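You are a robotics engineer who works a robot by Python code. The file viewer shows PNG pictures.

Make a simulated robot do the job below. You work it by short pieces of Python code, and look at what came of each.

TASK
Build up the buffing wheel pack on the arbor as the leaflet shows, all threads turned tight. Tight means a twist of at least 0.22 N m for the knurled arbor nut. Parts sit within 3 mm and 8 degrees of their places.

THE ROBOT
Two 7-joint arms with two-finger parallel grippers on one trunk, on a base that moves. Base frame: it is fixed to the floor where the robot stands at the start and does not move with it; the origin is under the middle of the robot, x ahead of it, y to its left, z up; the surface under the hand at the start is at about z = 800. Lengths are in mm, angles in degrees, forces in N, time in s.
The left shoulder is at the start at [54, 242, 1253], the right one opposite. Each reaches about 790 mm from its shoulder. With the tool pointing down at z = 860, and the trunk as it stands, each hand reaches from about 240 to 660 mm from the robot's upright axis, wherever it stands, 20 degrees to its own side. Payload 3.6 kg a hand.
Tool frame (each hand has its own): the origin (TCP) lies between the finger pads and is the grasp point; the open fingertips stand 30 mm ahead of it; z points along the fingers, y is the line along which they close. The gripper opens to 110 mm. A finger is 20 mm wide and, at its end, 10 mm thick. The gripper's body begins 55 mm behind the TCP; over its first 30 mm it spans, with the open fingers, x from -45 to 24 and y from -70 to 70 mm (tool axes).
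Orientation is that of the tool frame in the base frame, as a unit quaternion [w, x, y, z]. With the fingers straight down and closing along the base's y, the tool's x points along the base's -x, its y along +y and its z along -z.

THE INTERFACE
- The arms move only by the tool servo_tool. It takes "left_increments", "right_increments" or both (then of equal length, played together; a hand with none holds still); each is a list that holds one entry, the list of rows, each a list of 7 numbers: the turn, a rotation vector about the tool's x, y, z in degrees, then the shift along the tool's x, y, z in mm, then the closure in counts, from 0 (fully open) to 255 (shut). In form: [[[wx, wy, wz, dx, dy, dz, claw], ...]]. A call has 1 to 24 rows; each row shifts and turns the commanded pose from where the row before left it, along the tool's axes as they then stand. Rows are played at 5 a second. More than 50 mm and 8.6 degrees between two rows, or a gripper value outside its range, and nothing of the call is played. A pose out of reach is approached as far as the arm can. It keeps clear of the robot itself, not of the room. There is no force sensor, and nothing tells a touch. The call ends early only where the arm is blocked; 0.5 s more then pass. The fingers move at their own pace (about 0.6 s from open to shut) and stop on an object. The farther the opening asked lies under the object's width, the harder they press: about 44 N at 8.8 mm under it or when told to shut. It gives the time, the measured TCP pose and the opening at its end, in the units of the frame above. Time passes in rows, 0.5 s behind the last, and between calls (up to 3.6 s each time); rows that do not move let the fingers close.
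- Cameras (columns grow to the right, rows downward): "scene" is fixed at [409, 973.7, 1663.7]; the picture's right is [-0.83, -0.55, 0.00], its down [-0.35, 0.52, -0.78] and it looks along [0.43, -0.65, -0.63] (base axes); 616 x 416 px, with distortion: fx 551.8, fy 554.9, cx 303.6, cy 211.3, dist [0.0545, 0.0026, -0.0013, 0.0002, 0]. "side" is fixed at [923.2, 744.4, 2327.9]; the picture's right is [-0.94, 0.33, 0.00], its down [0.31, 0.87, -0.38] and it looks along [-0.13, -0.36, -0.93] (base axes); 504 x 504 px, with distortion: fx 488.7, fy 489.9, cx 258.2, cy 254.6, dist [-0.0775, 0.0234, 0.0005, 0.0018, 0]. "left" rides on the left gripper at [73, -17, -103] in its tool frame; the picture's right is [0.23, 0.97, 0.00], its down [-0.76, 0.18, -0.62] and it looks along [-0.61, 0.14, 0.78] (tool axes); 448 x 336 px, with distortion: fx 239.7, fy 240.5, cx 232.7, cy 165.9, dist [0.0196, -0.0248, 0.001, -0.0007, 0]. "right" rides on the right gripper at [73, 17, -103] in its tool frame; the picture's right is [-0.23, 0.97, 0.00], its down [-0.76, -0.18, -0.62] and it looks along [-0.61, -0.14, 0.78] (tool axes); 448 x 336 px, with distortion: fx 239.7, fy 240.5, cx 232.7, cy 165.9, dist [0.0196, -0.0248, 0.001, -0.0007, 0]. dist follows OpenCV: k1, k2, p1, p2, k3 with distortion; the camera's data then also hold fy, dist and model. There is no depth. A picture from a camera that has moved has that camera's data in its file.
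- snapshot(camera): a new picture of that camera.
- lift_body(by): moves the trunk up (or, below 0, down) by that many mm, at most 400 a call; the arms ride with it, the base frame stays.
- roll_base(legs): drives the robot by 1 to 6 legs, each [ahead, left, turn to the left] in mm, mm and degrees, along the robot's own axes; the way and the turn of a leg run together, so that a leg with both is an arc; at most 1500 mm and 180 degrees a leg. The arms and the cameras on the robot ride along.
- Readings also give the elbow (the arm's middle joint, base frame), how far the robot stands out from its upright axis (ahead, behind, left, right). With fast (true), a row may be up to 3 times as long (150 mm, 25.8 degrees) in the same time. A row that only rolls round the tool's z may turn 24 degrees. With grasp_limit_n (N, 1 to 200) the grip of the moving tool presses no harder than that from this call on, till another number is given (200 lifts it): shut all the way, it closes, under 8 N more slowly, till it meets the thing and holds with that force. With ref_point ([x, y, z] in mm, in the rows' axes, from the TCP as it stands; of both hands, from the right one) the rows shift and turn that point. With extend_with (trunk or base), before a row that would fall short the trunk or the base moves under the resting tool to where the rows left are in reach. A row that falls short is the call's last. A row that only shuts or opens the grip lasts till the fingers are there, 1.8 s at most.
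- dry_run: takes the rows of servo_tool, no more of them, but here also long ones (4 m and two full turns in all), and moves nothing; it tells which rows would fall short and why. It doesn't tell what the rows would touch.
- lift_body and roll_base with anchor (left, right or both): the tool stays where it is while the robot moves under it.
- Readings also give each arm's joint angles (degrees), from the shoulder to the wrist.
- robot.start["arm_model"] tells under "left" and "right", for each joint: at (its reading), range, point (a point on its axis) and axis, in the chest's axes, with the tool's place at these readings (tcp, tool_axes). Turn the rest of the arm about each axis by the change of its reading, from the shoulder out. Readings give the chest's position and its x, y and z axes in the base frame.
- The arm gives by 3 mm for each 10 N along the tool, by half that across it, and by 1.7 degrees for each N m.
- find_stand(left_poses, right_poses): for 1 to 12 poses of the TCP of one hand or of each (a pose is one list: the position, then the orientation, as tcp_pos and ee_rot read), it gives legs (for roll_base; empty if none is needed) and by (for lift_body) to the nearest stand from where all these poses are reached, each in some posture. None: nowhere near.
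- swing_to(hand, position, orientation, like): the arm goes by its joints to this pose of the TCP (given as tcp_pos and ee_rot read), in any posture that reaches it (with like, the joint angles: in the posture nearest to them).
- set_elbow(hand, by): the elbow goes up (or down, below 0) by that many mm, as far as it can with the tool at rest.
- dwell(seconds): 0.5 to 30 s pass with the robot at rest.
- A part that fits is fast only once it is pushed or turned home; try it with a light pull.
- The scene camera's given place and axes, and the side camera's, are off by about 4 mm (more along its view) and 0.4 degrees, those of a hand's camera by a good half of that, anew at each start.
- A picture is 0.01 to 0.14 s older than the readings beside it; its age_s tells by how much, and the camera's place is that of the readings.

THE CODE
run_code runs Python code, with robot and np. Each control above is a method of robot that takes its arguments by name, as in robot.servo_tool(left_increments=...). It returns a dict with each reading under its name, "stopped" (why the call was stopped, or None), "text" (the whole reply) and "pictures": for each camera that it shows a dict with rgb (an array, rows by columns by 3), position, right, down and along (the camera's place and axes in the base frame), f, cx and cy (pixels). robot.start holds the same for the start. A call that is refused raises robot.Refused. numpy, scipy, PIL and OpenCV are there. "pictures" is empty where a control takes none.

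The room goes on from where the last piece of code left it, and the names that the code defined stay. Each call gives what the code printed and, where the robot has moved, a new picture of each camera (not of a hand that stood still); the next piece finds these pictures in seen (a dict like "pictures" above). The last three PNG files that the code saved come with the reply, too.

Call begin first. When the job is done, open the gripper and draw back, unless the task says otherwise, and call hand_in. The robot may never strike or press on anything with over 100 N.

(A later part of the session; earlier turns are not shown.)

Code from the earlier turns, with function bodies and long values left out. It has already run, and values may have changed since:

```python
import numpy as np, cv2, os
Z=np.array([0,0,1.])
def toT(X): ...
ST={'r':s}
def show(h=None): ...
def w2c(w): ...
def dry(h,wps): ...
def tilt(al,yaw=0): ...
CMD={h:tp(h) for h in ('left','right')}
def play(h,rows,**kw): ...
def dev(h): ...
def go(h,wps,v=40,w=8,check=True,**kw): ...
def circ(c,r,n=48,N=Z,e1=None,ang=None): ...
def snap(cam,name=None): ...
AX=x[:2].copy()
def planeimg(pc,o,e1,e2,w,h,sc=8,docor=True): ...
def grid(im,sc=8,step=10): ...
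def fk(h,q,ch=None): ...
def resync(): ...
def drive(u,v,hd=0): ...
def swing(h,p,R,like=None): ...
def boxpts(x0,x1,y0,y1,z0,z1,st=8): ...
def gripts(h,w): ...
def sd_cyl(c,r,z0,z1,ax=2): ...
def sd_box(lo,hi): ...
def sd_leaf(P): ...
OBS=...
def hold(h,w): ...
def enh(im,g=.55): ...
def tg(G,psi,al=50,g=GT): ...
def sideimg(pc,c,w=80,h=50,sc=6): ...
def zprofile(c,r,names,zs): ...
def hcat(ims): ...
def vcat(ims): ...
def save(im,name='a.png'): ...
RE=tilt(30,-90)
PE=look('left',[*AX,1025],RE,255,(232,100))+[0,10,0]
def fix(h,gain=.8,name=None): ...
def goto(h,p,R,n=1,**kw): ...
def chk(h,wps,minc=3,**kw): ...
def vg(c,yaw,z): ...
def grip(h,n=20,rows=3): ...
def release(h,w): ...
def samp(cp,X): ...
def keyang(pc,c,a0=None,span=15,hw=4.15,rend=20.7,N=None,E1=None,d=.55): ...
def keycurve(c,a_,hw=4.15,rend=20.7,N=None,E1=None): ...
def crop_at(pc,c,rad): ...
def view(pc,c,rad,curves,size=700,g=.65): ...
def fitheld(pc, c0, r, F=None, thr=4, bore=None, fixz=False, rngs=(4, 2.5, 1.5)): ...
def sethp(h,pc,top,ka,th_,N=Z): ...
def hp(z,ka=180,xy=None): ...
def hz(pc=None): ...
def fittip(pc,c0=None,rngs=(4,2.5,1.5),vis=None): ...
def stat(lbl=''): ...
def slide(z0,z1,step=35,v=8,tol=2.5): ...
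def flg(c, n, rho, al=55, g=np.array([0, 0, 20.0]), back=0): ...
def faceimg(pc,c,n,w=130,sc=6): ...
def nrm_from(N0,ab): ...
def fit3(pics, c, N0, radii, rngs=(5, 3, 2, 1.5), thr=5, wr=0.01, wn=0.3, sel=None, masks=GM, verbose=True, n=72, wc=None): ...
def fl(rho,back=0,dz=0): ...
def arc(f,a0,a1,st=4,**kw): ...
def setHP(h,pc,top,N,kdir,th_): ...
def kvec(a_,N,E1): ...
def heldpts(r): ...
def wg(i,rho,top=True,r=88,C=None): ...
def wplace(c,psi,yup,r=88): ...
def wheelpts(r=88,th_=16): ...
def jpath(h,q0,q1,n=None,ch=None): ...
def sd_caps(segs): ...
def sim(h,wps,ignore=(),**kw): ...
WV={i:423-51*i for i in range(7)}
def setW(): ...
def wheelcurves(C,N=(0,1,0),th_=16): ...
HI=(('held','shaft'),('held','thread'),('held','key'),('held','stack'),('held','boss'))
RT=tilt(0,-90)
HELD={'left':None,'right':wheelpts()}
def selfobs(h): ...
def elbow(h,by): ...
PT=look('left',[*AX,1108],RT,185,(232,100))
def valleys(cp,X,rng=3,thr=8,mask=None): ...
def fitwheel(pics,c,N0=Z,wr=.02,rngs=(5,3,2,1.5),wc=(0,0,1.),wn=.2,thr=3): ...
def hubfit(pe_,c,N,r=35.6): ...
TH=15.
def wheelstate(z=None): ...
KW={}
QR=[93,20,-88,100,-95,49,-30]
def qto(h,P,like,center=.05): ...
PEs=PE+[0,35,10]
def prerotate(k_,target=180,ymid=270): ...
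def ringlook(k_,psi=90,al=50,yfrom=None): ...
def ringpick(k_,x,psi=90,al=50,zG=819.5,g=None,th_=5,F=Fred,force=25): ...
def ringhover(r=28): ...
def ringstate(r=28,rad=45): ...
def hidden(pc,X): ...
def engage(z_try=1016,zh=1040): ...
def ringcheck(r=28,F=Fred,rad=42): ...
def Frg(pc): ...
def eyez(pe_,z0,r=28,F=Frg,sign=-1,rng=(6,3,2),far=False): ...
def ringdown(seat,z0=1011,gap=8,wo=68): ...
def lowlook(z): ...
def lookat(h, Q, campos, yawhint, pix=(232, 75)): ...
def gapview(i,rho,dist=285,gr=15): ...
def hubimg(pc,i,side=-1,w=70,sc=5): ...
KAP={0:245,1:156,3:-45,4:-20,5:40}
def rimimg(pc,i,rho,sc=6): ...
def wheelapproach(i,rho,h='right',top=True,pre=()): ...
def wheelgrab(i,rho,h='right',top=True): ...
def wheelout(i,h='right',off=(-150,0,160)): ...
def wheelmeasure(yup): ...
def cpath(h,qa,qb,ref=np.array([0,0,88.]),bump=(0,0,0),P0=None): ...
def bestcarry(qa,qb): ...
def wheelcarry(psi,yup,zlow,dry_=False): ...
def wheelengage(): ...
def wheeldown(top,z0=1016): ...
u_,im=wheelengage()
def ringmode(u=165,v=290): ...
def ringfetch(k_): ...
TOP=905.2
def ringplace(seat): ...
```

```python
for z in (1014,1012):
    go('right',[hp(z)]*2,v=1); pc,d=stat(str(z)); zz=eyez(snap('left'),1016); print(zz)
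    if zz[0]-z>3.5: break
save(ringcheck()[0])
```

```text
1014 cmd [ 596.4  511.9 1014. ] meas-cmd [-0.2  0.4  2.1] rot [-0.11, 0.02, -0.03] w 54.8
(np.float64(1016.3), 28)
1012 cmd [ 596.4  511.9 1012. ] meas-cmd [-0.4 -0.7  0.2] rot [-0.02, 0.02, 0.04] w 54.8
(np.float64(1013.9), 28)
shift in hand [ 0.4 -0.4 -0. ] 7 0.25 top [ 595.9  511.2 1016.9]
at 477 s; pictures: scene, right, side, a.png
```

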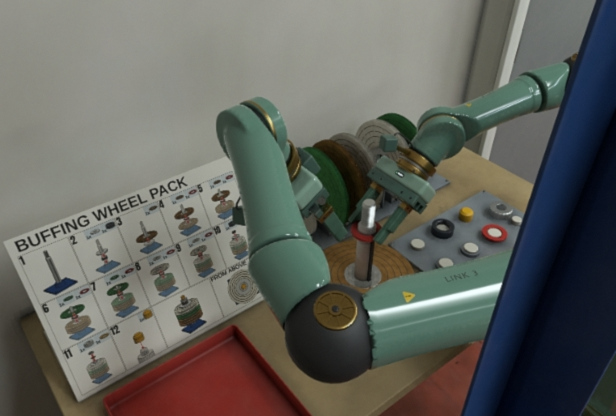

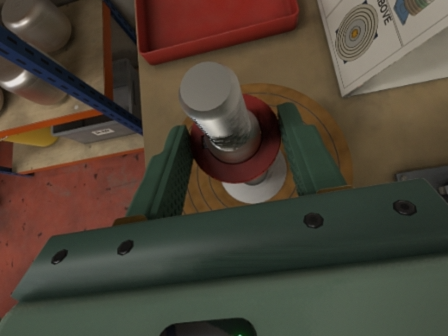

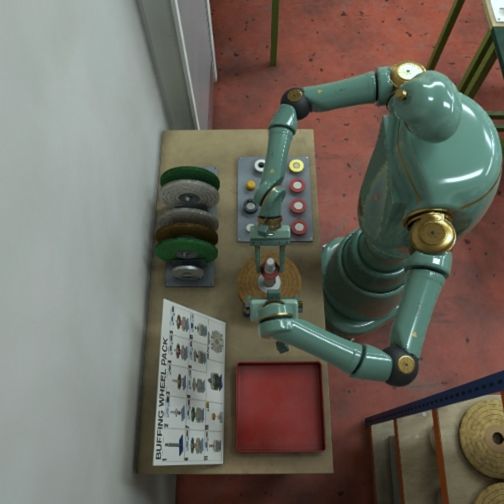

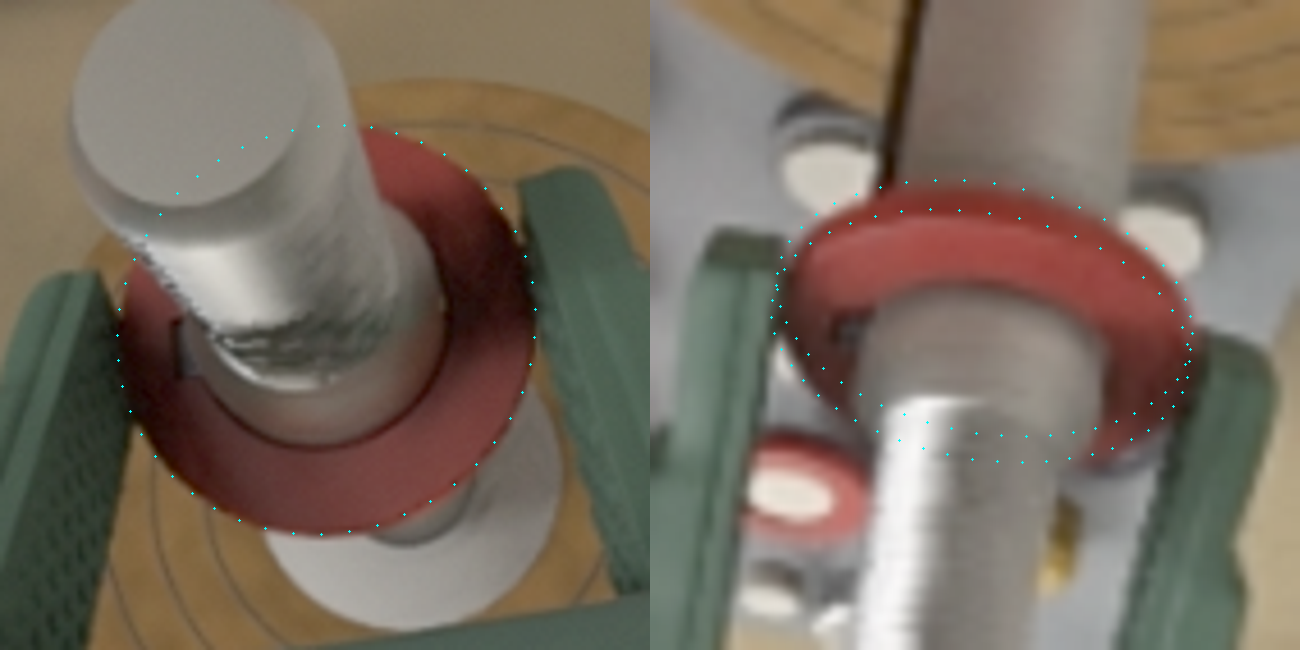

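```python
def ringfinish(seat,z0):
    p,R=hp(1000); low=1000-(p+gripts('right',55)[0]@R.T)[:,2].min(); gap=low+2.5; print('gap',round(gap,1))
    ringdown(seat,z0=z0,gap=min(gap,z0-seat)); pe_=lowlook(seat+5); zz=eyez(pe_,seat); print('ring underside',zz)
    c,N,r_=fitwheel([pe_],[*AX,seat-.7],wr=.5,wc=(5,5,0),rngs=(3,2,1.5))
    OBS['ring']=sd_cyl(AX,28,880,seat+5); return view(pe_,[*AX,seat+3],55,[circ([*AX,seat+.3],28),circ([*AX,seat+4.7],28),circ(c,35.6)],600)
def ringplace(seat):
    lag=engage(); z1=eyez(snap('left'),1017); go('right',[hp(1013.5)]*2,v=1); z2=eyez(snap('left'),1015); print('lag',round(lag,1),'eye',z1,z2)
    if z2[0]>1017 or z1[0]-z2[0]<1.3: save(ringcheck()[0]); print('NOT ENGAGED'); return False
    slide(1013.5,1009,v=2); zz=eyez(snap('left'),1010); print(zz)
    if abs(zz[0]-1010)>2.5: save(ringcheck()[0]); print('CHECK'); return False
    save(ringfinish(seat,1009)); return True
def wheelmode(u=230,v=305):
    go('left',[(PEs+[0,25,0],RE),(PE+[-40,35,110],RE)]); p,R=CMD['right']; go('right',[(np.array([p[0],min(p[1],300),max(p[2],1060)]),R),tg([580,200,1100],90)]); drive(u,v)
i0=ringfinish(TOP,1012); wheelmode()
C,P=gapview(2,18,280,30); wps=[((680,170,1130),tilt(-20,225),0),P,P]; chk('right',wps,minc=8); go('right',wps); pa=snap('right','gap2')
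C,P=gapview(4,12,280,-32); wps=[P,P]; chk('right',wps,minc=8); go('right',wps); pb=snap('right','gap4')
save(hcat([i0,hubimg(pa,2,-1,80,7),hubimg(pb,4,1,80,7)]))
```

```text
gap 9.7
sim rows 4 err 0.0 margin 21 minJ6 34 q [ 73  -2 -98  68 -91  34 -42] ['fing-stack:2.5@3', 'fing-key:7.7@0', 'fing-shaft:11.2@0', 'fing-thread:15.7@0', 'fing-ring:17.7@3', 'body-thread:20.2@3']
977 cmd [596.4 511.9 977. ] meas-cmd [ 0.7 -0.9 -0.4] rot [-0.02, 0.0, 0.03] w 54.8
942 cmd [596.4 511.9 942. ] meas-cmd [-0.1 -0.   0.6] rot [0.04, 0.09, -0.02] w 54.8
915 cmd [596.4 511.9 914.9] meas-cmd [-0.2 -1.1  1.7] rot [-0.02, -0.01, -0.1] w 54.8
open 67.5
sim rows 10 err 0.0 margin 21 minJ6 34 q [ 88  32 -93 104 -88  45 -40] ['fing-stack:6.5@0', 'fing-key:14.3@1', 'fing-shaft:17.8@0', 'body-thread:20.2@0', 'fing-thread:22.3@0', 'fing-ring:22.5@0']
sim rows 5 err 0.0 margin 48 minJ6 94 q [ 71  75 -70  95 -96  94  77] []
ring underside (np.float64(906.8), 29)
c [597.58, 511.88, 904.9] tilt deg [0.11, -0.08] r [35.53, 47.69, 60.61, 73.52, 86.43] [76, 75, 79, 78, 78] med 0.09
base [227.3 302.2  -0.5] None
sim rows 15 err 0.0 margin 23 minJ6 55 q [  89   41  -93  110 -141   59   65] []
sim rows 9 err 1.0 margin 0 minJ6 67 q [ 107  -23 -126   53 -130  110   35] ['fing-W1:15.3@7']
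at 497 s; pictures: scene, right, left, side, a.png
```

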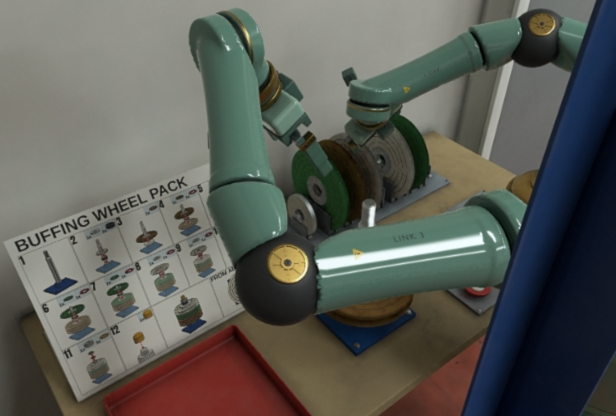

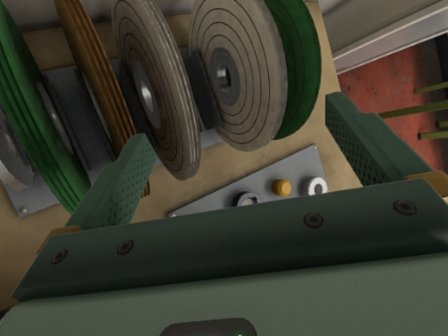

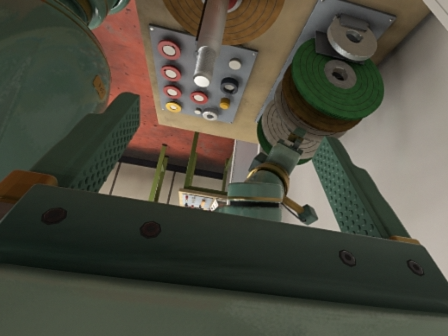

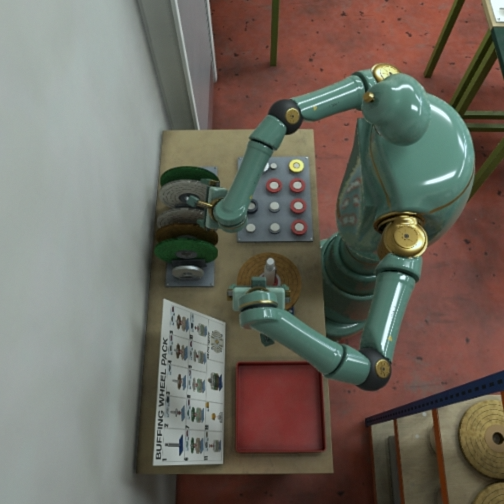

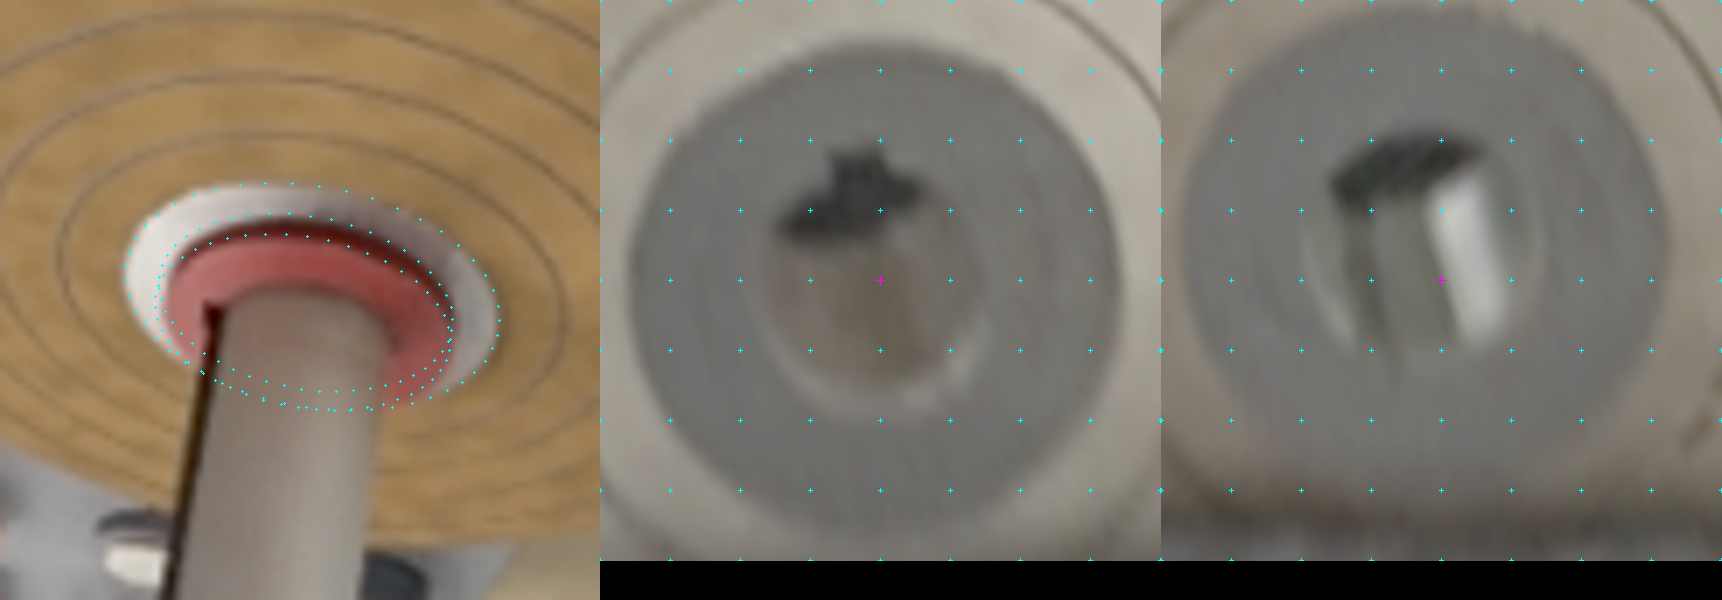

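```python
KAP.update({2:187,4:-22})
p,R=CMD['right']; im=wheelapproach(1,40,pre=[(p+[-30,0,50],R)]); save(im)
sim('right',[wg(1,40),wg(1,30),wg(1,18),wg(1,30),wg(1,40)],ignore=(('fing','W1'),))
dry('right',[wg(1,40),wg(1,30),wg(1,18),wg(1,30),wg(1,40)]);
```

```text
sim rows 10 err 0.0 margin 2 minJ6 82 q [ 103   -4 -114   86 -147   82   79] ['fing-W1:24.5@9']
[101.3, -3.4, -113.8, 86.0, -148.3, 82.4, 78.9]
sim rows 11 err 0.0 margin 8 minJ6 70 q [  96   -8 -120   71 -144   70   79] ['fing-W2:10.3@10', 'fing-W0:10.4@10']
every row is in reach
at 501 s; pictures: scene, right, side, a.png
```

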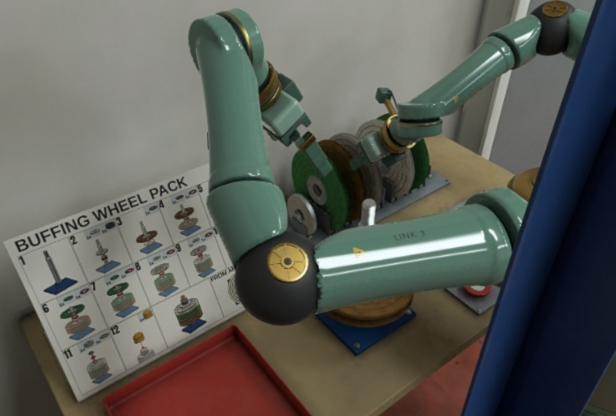

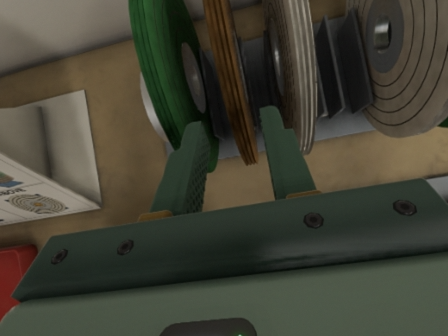

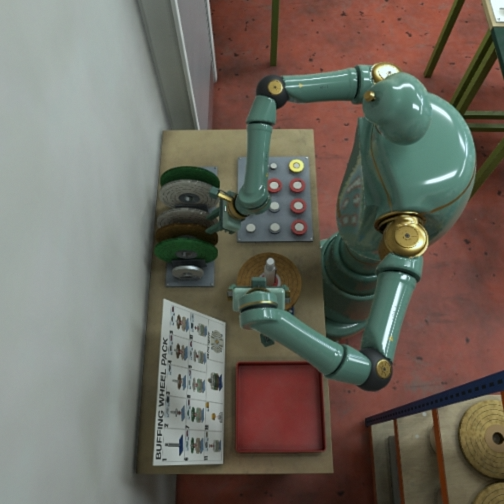

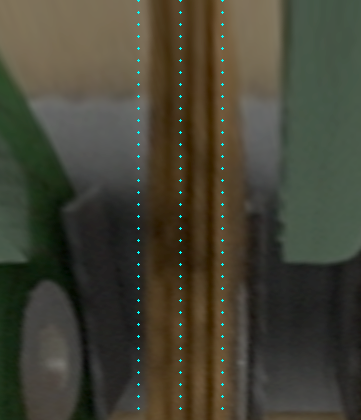

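```python
def wstroke(i,r0,r1,h='right',top=True,back=True):
    # the fingers are shut on the wheel at r0: turn it to r1, let go, and swing back to r0
    f=lambda r_,dz=0:wg(i,r_,top,C=[858,WV[i],908+dz])
    go(h,[f(r0,1.5)]+arc(f,r0,r1,3,dz=1.5)+[f(r1,.5)]); d=dev(h)
    play(h,[[0,0,0,0,0,0,w2c(30)]]*2); KAP[i]+=r1-r0; print('stroke',d,KAP[i])
    if back: go(h,arc(f,r1,r0,4)+[f(r0)])
WV[1]=361.9; setW(); wheelgrab(1,40); wstroke(1,40,18); fix('right',.6); go('right',[wg(1,40)]*2); grip('right',200)
wheelout(1,off=(-120,0,190))
def coarsekey():
    pc=snap('right'); pe_=snap('left'); C=pc['tf'][0]+pc['tf'][1]@[0,0,88]; print(C)
    im=grid(enh(planeimg(pe_,C+[0,7.5,0],[1,0,0],Z,120,120,5)),5); ps_=snap('scene'); im2=grid(enh(planeimg(ps_,C+[0,7.5,0],[1,0,0],Z,120,120,5)),5); save(hcat([im,im2]))
coarsekey(); wheelcarry(86,1,932,dry_=True)
```

```text
sim rows 3 err 0.0 margin 16 minJ6 72 q [  94   -6 -117   72 -147   72   77] ['fing-W2:8.6@2', 'fing-W0:12.1@2']
grip width 13.5 dev (array([0.4, 0.8, 0.3]), [0.01, 0.05, 0.08])
stroke (array([ 0.7, -0.5, -0.8]), [0.23, 0.07, 0.11]) 134
grip width 13.7 dev (array([1.3, 1. , 0.3]), [-0.12, 0.13, 0.03])
sim rows 10 err 0.0 margin 18 minJ6 75 q [ 125   -1 -107  104 -131   91   80] ['fing-W2:19.3@0', 'fing-W0:22.7@0']
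13.7 (array([ 1.7, -0.3, -1.3]), [-0.01, 0.15, 0.07])
[ 739.5  362.4 1096.4]
bump (0, -120, 30)
sim rows 36 err 0.0 margin 22 minJ6 17 q [ 75  48 -90 120   1  17 150] ['held-W2:35.9@1']
sim rows 14 err 0.0 margin 24 minJ6 0 q [  57   19 -102   88   32   27   95] ['fing-stack:6.0@13']
at 515 s; pictures: scene, right, side, a.png
```

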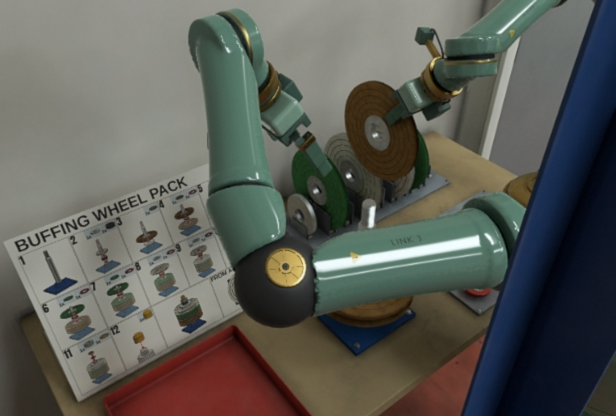

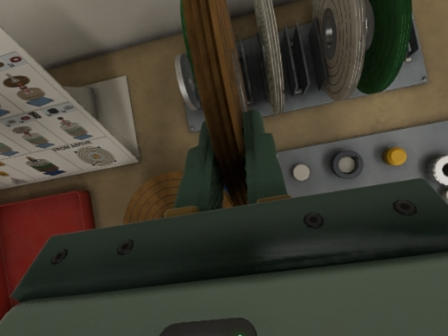

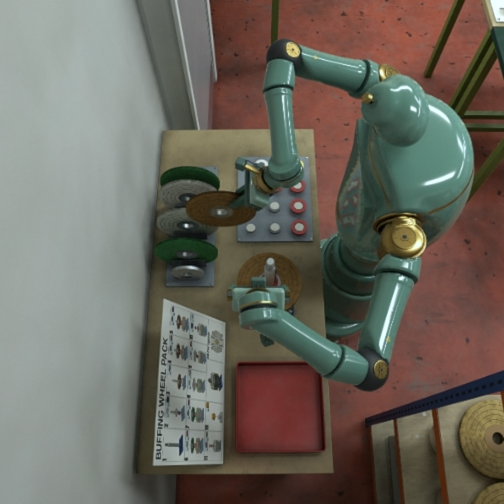

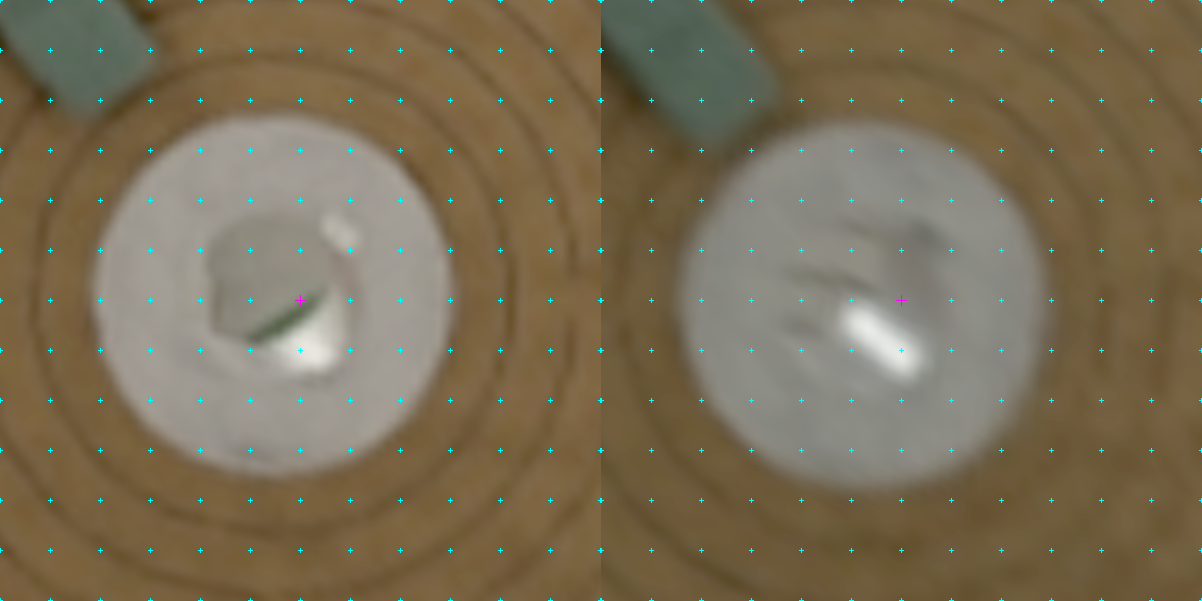

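```python
p,R=CMD['right']; go('right',[(p+[20,-60,20],R)],v=25); go('left',[(PE+[40,40,110],RE)])
drive(160,290); show(); wheelcarry(85,1,932,dry_=True)
```

```text
base [165.2 286.5   0. ] None
left T [ 561.5  639.6 1234.4] x [-0.009, 0.865, -0.502] z [0.009, -0.502, -0.865] w 110.1 J [90.0, 74.9, -56.0, 101.4, -103.7, 127.3, 82.1] elb [ 319.1  825.1 1260.8]
right T [ 636.   292.5 1186.8] x [0.768, 0.005, 0.641] z [0.641, 0.006, -0.768] w 13.7 J [124.4, 11.7, -104.2, 109.8, -133.9, 93.3, 72.7] elb [ 492.2    9.7 1397.6]
base [165.2 286.5] -19.3 chest [ 197.   288.3 1255.6] t 518.4 stopped None
bump (0, -120, 30)
sim rows 33 err 0.0 margin 16 minJ6 24 q [ 76  42 -88 106  -7  24 156] []
sim rows 14 err 0.0 margin 36 minJ6 10 q [  63   13 -106   74   29   35  102] ['fing-stack:6.0@13']
at 518 s; pictures: scene, right, left, side
```

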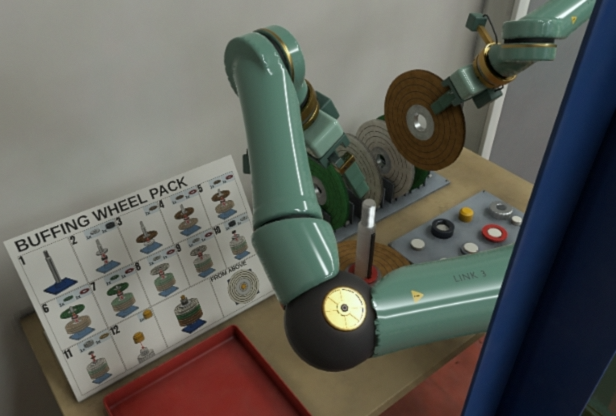

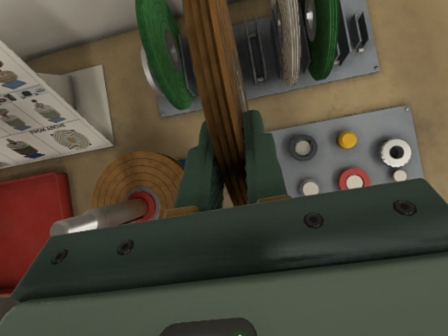

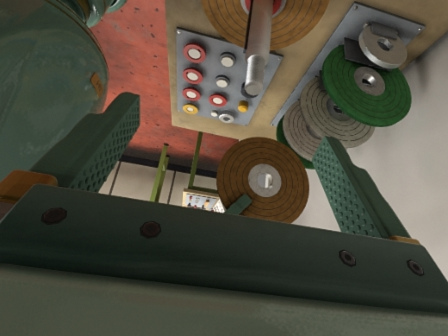

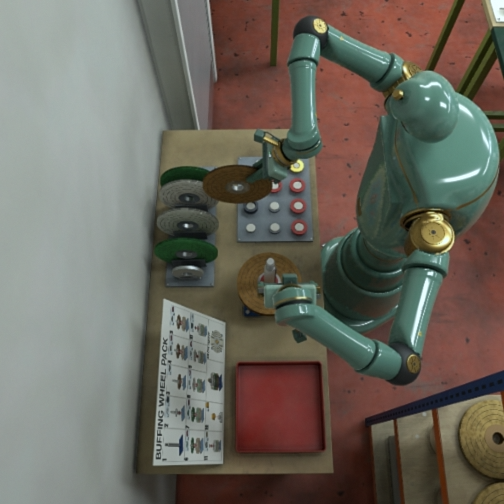

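```python
def wheelcarry(psi,yup,zlow,dry_=False,ez1=1230):
    qa=np.array(ST['r']['right_joint angles']); P1=wplace([620,385,1130],psi,yup)
    qb=qto('right',P1,[100,34,-119,100,13,55,128 if yup>0 else -52],center=0); wps=bestcarry(qa,qb)
    o=sim('right',wps,held=wheelpts(),lim=40)
    o2=sim('right',[wplace([*AX,1110],psi,yup),wplace([*AX,zlow],psi,yup)],start=o['end'],q0=qb,held=wheelpts(),ignore=HI+(('held','ring'),('held','flange')),lim=30)
    if dry_: return
    assert (not o['clear'] or o['clear'][0][0]>15) and o2['err']<1
    k_=len(wps)*2//3
    go('right',wps[:k_],w=6,v=30)
    ez=toT(ST['r']['right_elbow'])[2]; want=fk('right',qa+(qb-qa)*k_/len(wps))[2][3][2]
    if want-ez>40 and yup>0: elbow('right',float(min(want-ez,70)))
    chk('right',wps[k_:],held=wheelpts(),minc=12); go('right',wps[k_:],w=6,v=30); ez=toT(ST['r']['right_elbow'])[2]
    if ez<ez1-20: elbow('right',float(ez1-ez))
    wps=[wplace([*AX,1112],psi,yup),wplace([*AX,1100],psi,yup)]; chk('right',wps,held=wheelpts()); go('right',wps,v=25); goto('right',*wps[-1]); show('right')
wheelcarry(85,1,932,ez1=1290); save(wheelmeasure(1))
```

```text
bump (0, -120, 30)
sim rows 33 err 0.0 margin 17 minJ6 23 q [ 76  42 -88 107  -6  23 155] []
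sim rows 14 err 0.0 margin 36 minJ6 10 q [  63   13 -106   74   29   35  102] ['fing-stack:6.0@13']
sim rows 12 err 0.0 margin 15 minJ6 24 q [ 75  42 -87 107  -8  24 157] []
elbow None [108.7, 32.0, -131.9, 106.7, 55.4, 45.3, 98.0] [ 489.9 -103.3 1296.2] (array([ 1. ,  0.4, -2.4]), [0.05, 0.25, 0.06])
sim rows 7 err 0.0 margin 19 minJ6 24 q [  89   18 -111  100   72   25   85] ['held-thread:15.9@6']
right T [ 588.   422.3 1098.9] x [-0.997, 0.082, 0.003] z [0.082, 0.997, -0.001] w 13.7 J [92.7, 17.5, -115.2, 100.2, 74.3, 29.0, 83.3] elb [ 518.   -20.2 1225.9]
base [165.3 286.5] -19.3 chest [ 196.7  287.7 1253.1] t 533.5 stopped None
sim rows 8 err 0.0 margin 26 minJ6 128 q [ 106   48  -82  108 -124  128  106] []
c [598.1, 507.1, 1106.61] tilt deg [0.19, -0.0] r [35.34, 47.75, 60.7, 73.6, 86.59] [90, 90, 89, 62, 51] med 0.09
vs model [ 2.  -3.1 -0.1]
[-0.2  0.   0.6] (-178.00000000000006, 89.31445957115004, (-178.40000000000006, -177.40000000000006))
at 536 s; pictures: scene, right, left, side, a.png
```

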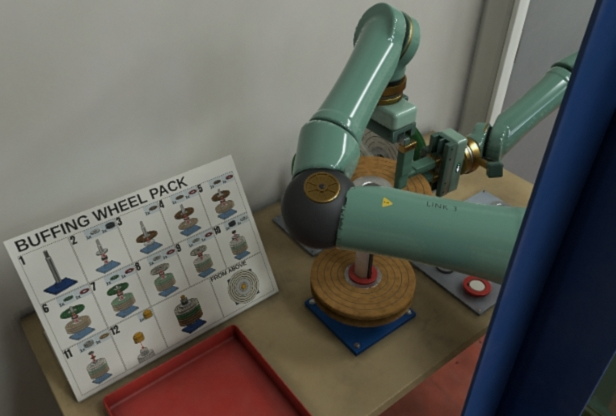

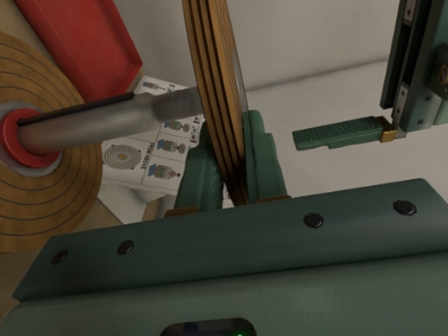

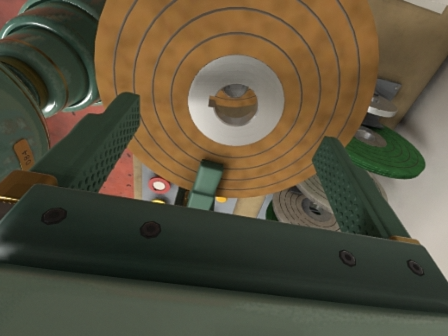

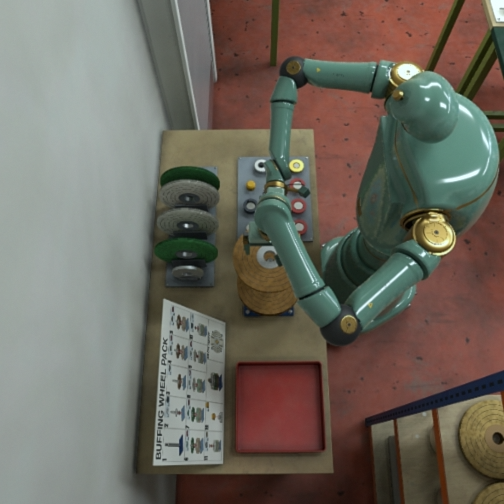

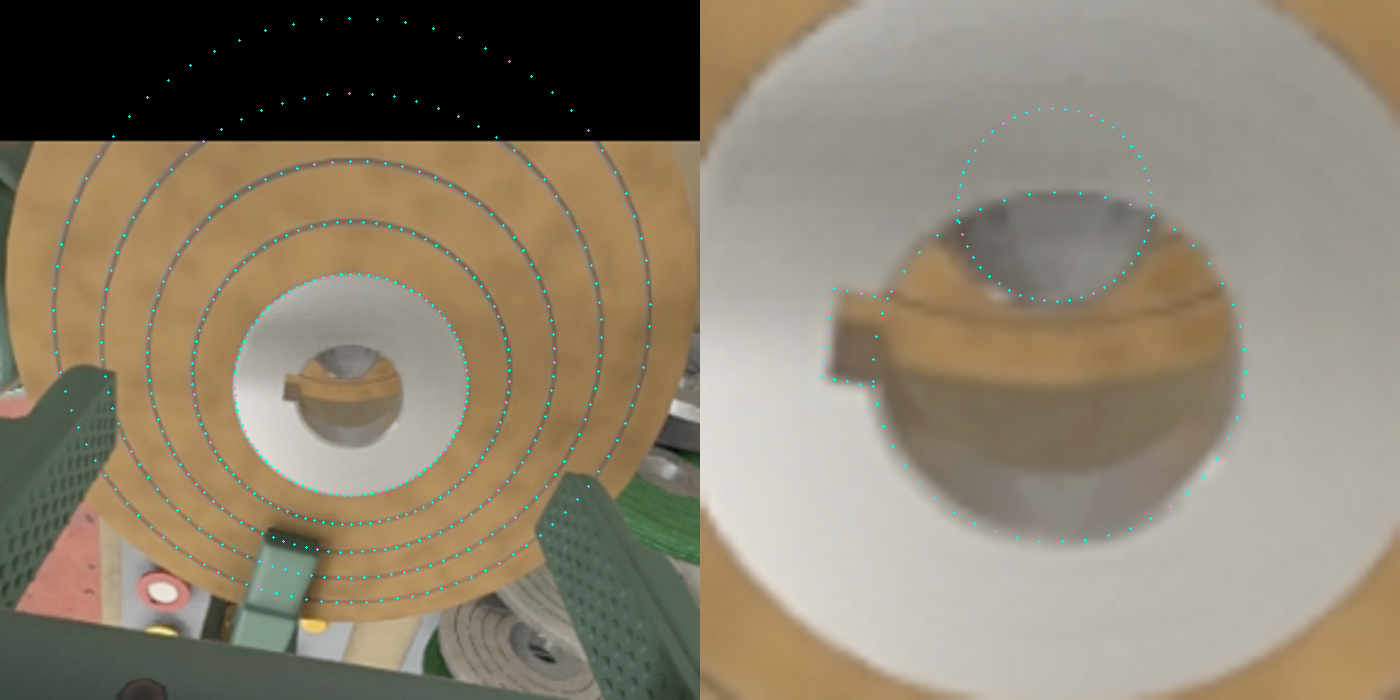

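```python
u_,im=wheelengage(); save(im); print(ST['r']['right_joint angles'])
if u_<1018: c=wheeldown(TOP); TOP+=20
```

```text
1040 cmd [ 596.4  511.9 1040. ] meas-cmd [-1.7  0.4  0.3] rot [0.19, 0.03, 0.18] w 13.7
1023 cmd [ 596.4  511.9 1023. ] meas-cmd [-0.9  0.9  0.9] rot [0.2, 0.06, 0.17] w 13.7
1016 cmd [ 596.4  511.9 1016. ] meas-cmd [ 0.6 -0.5  1.6] rot [0.18, 0.1, 0.21] w 13.7
c [596.42, 511.27, 1033.28] tilt deg [0.13, -0.31] r [35.36, 47.75, 60.7, 73.6, 86.6] [90, 90, 74, 64, 61] med 0.08
lag 0.7 underside 1018.9
[82.5, 14.3, -117.4, 92.3, 69.3, 34.2, 78.3]
at 542 s; pictures: scene, right, side, a.png
```

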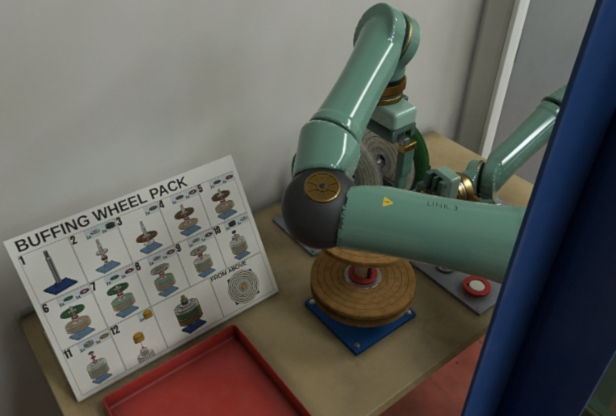

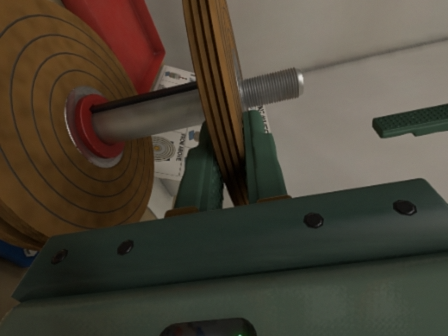

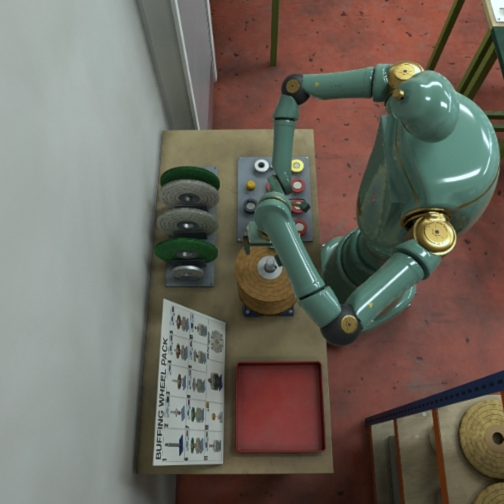

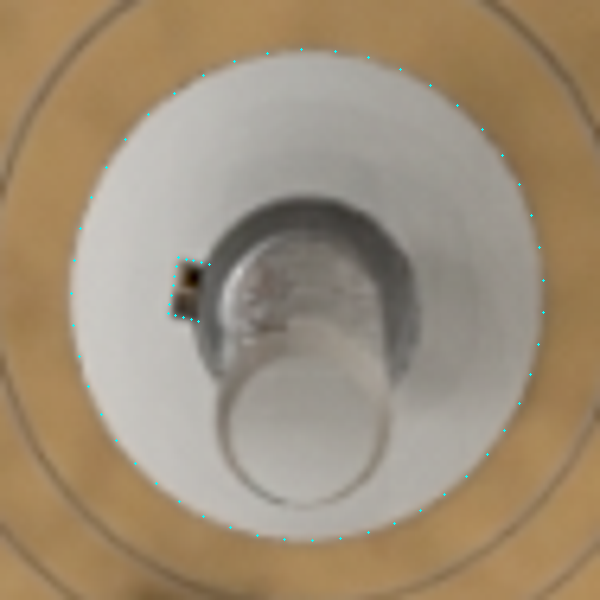

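```python
def wheelconfirm(u_):
    go('right',[hp(1013.5)]*2,v=1); stat(); pe_,c,N=wheelstate(); u2=c[2]+.6-TH; print('moved',round(u_-u2,1),'underside',round(u2,1)); return u_-u2>1.5 and u2<1017.5
if wheelconfirm(u_): c=wheeldown(TOP,1013.5); TOP+=20
print(TOP)
```

```text
cmd [ 596.4  511.9 1013.5] meas-cmd [ 0.1 -0.1  1.2] rot [0.01, 0.05, 0.07] w 13.7
c [596.37, 511.51, 1030.74] tilt deg [0.21, -0.2] r [35.33, 47.75, 60.7, 73.6, 86.6] [90, 90, 74, 64, 61] med 0.08
moved 2.5 underside 1016.3
sim rows 4 err 0.0 margin 28 minJ6 36 q [  71    9 -119   75   53   42   85] ['fing-stack:6.2@3']
1006 cmd [ 596.4  511.9 1006.5] meas-cmd [-0.1  0.4  2.4] rot [-0.01, 0.03, 0.1] w 13.7
972 cmd [596.4 511.9 971.5] meas-cmd [-0.3  0.2  1.5] rot [0.09, 0.09, 0.09] w 13.7
936 cmd [596.4 511.9 936.5] meas-cmd [-0.5  0.3  2.3] rot [-0.04, 0.07, 0.06] w 13.7
925 cmd [596.4 511.9 924.7] meas-cmd [-0.1  0.4  3.7] rot [0.12, 0.03, 0.02] w 13.7
Traceback (most recent call last):
  File "code88", line 4, in <module>
    if wheelconfirm(u_): c=wheeldown(TOP,1013.5); TOP+=20
                           ~~~~~~~~~^^^^^^^^^^^^
  File "code78", line 7, in wheeldown
    if zr<z0-7: slide(z0,z0-7,v=2,tol=3); slide(z0-7,zr,tol=3.2)
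                                          ~~~~~^^^^^^^^^^^^^^^^^
  File "code42", line 6, in slide
    if d[2]>tol: raise Short('lagging %s'%d)
                 ^^^^^^^^^^^^^^^^^^^^^^^^^^^
Short: lagging [-0.1  0.4  3.7]
at 548 s; pictures: scene, right, side
```

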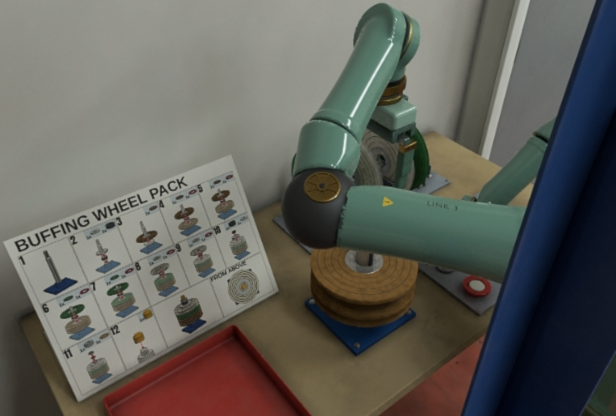

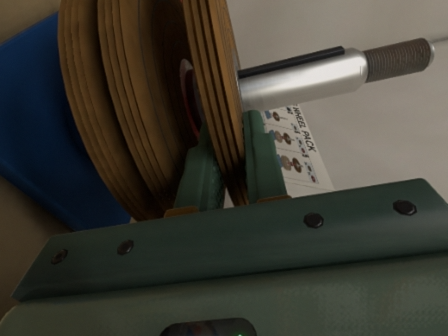

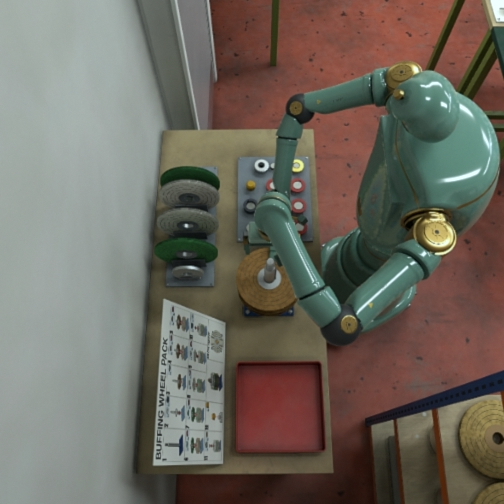

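```python
def wheelrelease(top):
    play('right',[[0,0,0,0,0,0,w2c(19)]]*3); print('open',ST['r']['right_width'],dev('right'))
    p,R=CMD['right']; go('right',[(p-R[:,2]*54,R)]*2,v=8); print(dev('right'))
    OBS['stack']=sd_cyl(AX,100,871,top+20); HELD['right']=None
    wps=[(p-R[:,2]*70+[0,0,90],R)]; chk('right',wps); go('right',wps,v=20)
    pe_=snap('left'); pc=snap('right'); c,N,r_=fitwheel([pe_,pc],[*AX,top+19.4],wr=3,wc=(.5,.5,0),rngs=(4,3,2,1.5)); return c
def wheeldown(top,z0=1016):
    zr=min(top+19.5,z0); o=sim('right',[hp(zr)],ignore=HI); assert o['err']<1 and (not o['clear'] or o['clear'][0][0]>2)
    if zr<z0-7: slide(z0,z0-7,v=2,tol=3.8); slide(z0-7,zr,tol=4.2)
    elif zr<z0: slide(z0,zr,v=2,tol=3.8)
    return wheelrelease(top)
c=wheelrelease(TOP); TOP+=20
```

```text
open 20.1 (array([-0.1,  0.6, -0.2]), [-0.55, 0.31, 0.08])
(array([0.4, 1. , 0.4]), [0.13, 0.14, 0.16])
sim rows 4 err 0.0 margin 24 minJ6 34 q [  82   27 -117  101   59   34   83] ['fing-stack:16.5@0']
c [595.91, 510.81, 924.47] tilt deg [-0.01, -0.14] r [35.55, 47.82, 60.71, 73.66, 86.66] [84, 68, 58, 61, 60, 75, 71, 71, 74, 67] med 0.13
at 552 s; pictures: scene, right, side
```

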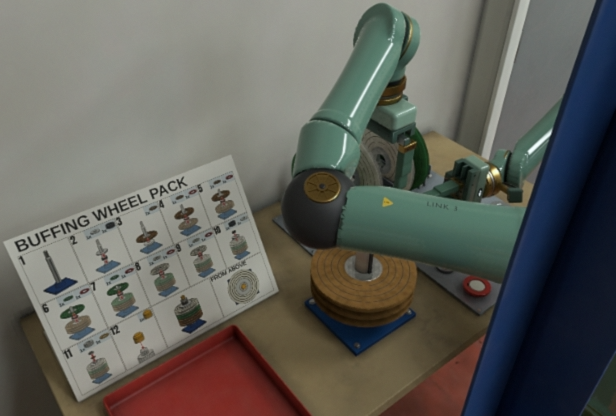

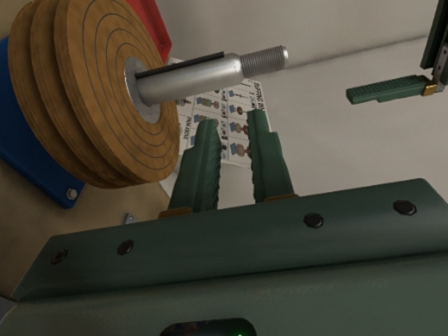

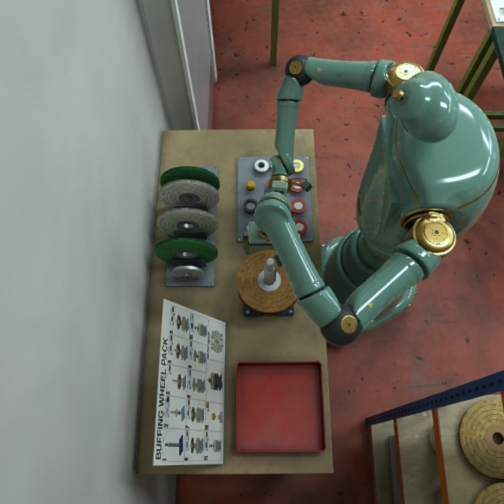

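```python
ringmode(150,290); ringfetch('r2')
```

```text
sim rows 4 err 0.0 margin 26 minJ6 34 q [  95   39 -121  113   57   34   91] []
sim rows 40 err 0.0 margin 23 minJ6 38 q [ 84  51 -85 111 -82  56 -57] []
[99.9, 49.8, -104.3, 110.8, -65.4, 45.0, -62.2]
base [147.4 291.2  -0.1] None
sim rows 4 err 0.0 margin 38 minJ6 111 q [  79   71  -61   96 -102  111   80] []
sim rows 39 err 0.0 margin 19 minJ6 44 q [  90    3 -128   99 -120   63  -69] ['fing-plate:3.8@37', 'fing-table:7.8@37', 'fing-r4:11.4@20']
grip width 55.2 dev (array([ 0.6,  1.1, -0.2]), [-0.21, -0.09, 0.1])
(array([1. , 0.8, 1.2]), [-0.11, 0.12, -0.13])
open 67.9
sim rows 18 err 0.0 margin 19 minJ6 23 q [  65   40 -105  109 -106   23  -36] ['fing-r2:24.3@17']
[490.64, 284.05, 821.73, 28.0] 1 36 0.15
ring off [1.5 0. ] key (178.79999999999995, 36.35297841766748, (178.19999999999996, 179.59999999999994))
sim rows 2 err 0.0 margin 24 minJ6 7 q [  73   34 -121  103  -89    8  -41] ['fing-plate:3.0@1', 'fing-table:7.0@1', 'body-r4:16.9@1']
grip width 54.7 dev (array([-0.7,  0.7,  0.2]), [-0.2, -0.09, -0.03])
in hand [-0.1 -1.6 -1. ] 83 0.12 (178.99999999999994, 18.28192094598521, (184.19999999999993, 179.99999999999994)) 54.7
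sim rows 20 err 0.0 margin 13 minJ6 26 q [ 93   1 -91  79 -89  48 -33] ['held-thread:10.1@19', 'fing-thread:16.7@19']
model top [ 594.9  512.  1092.4]
c [594.61, 512.49, 1093.32] N [-0.018, 0.059, 0.998] r [28.0] [31, 26] med 0.11
tilt [-1.   3.4] underside 1088.7
at 597 s; pictures: scene, right, left, side, a.png
```

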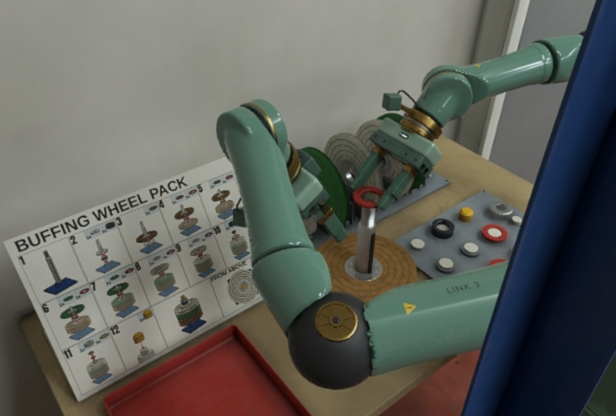

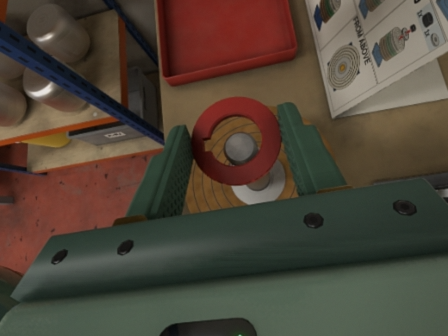

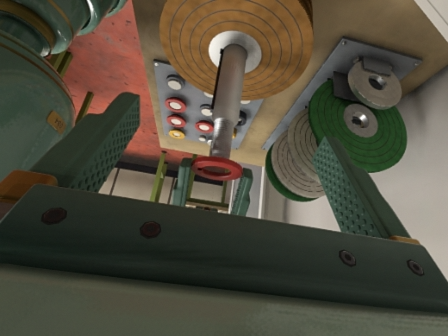

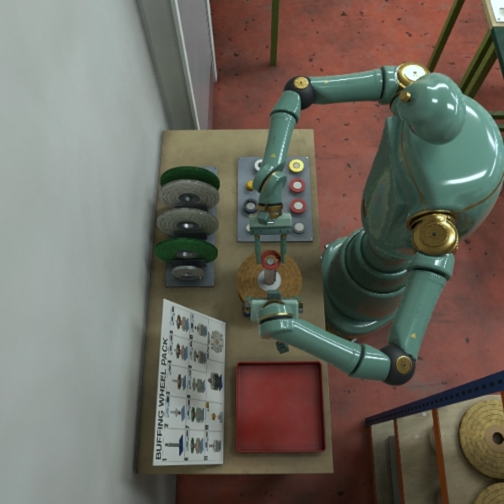

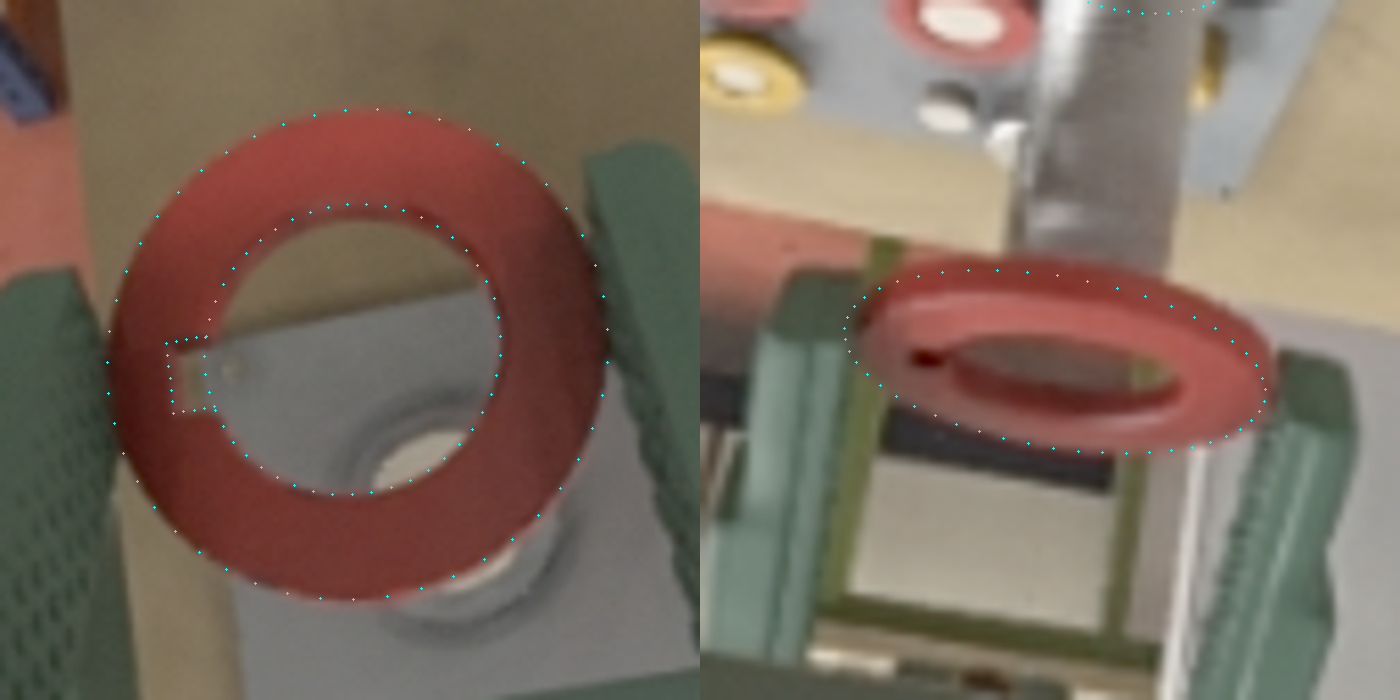

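```python
ok=ringplace(TOP)
if ok:
    wheelmode(); C,P=gapview(5,25,240,35); wps=[((680,130,1130),tilt(-20,225),0),P,P]; chk('right',wps,minc=8); go('right',wps); pa=snap('right','gap5')
    save(hubimg(pa,5,-1,90,7),'b.png')
```

```text
1040 cmd [ 596.4  511.9 1040. ] meas-cmd [-0.6 -0.7  0.6] rot [-0.03, -0.0, -0.08] w 54.7
1023 cmd [ 596.4  511.9 1023. ] meas-cmd [ 0.7 -0.2  0.7] rot [-0.1, 0.06, -0.14] w 54.7
1016 cmd [ 596.4  511.9 1016. ] meas-cmd [-0.8 -0.2  0.4] rot [-0.08, -0.07, -0.22] w 54.7
lag -0.3 eye (np.float64(1019.2), 28) (np.float64(1017.5), 28)
shift in hand [ 3.2 -1.6 -0.3] 7 0.15 top [ 596.1  510.8 1019.4]
NOT ENGAGED
at 603 s; pictures: scene, right, side, a.png
```

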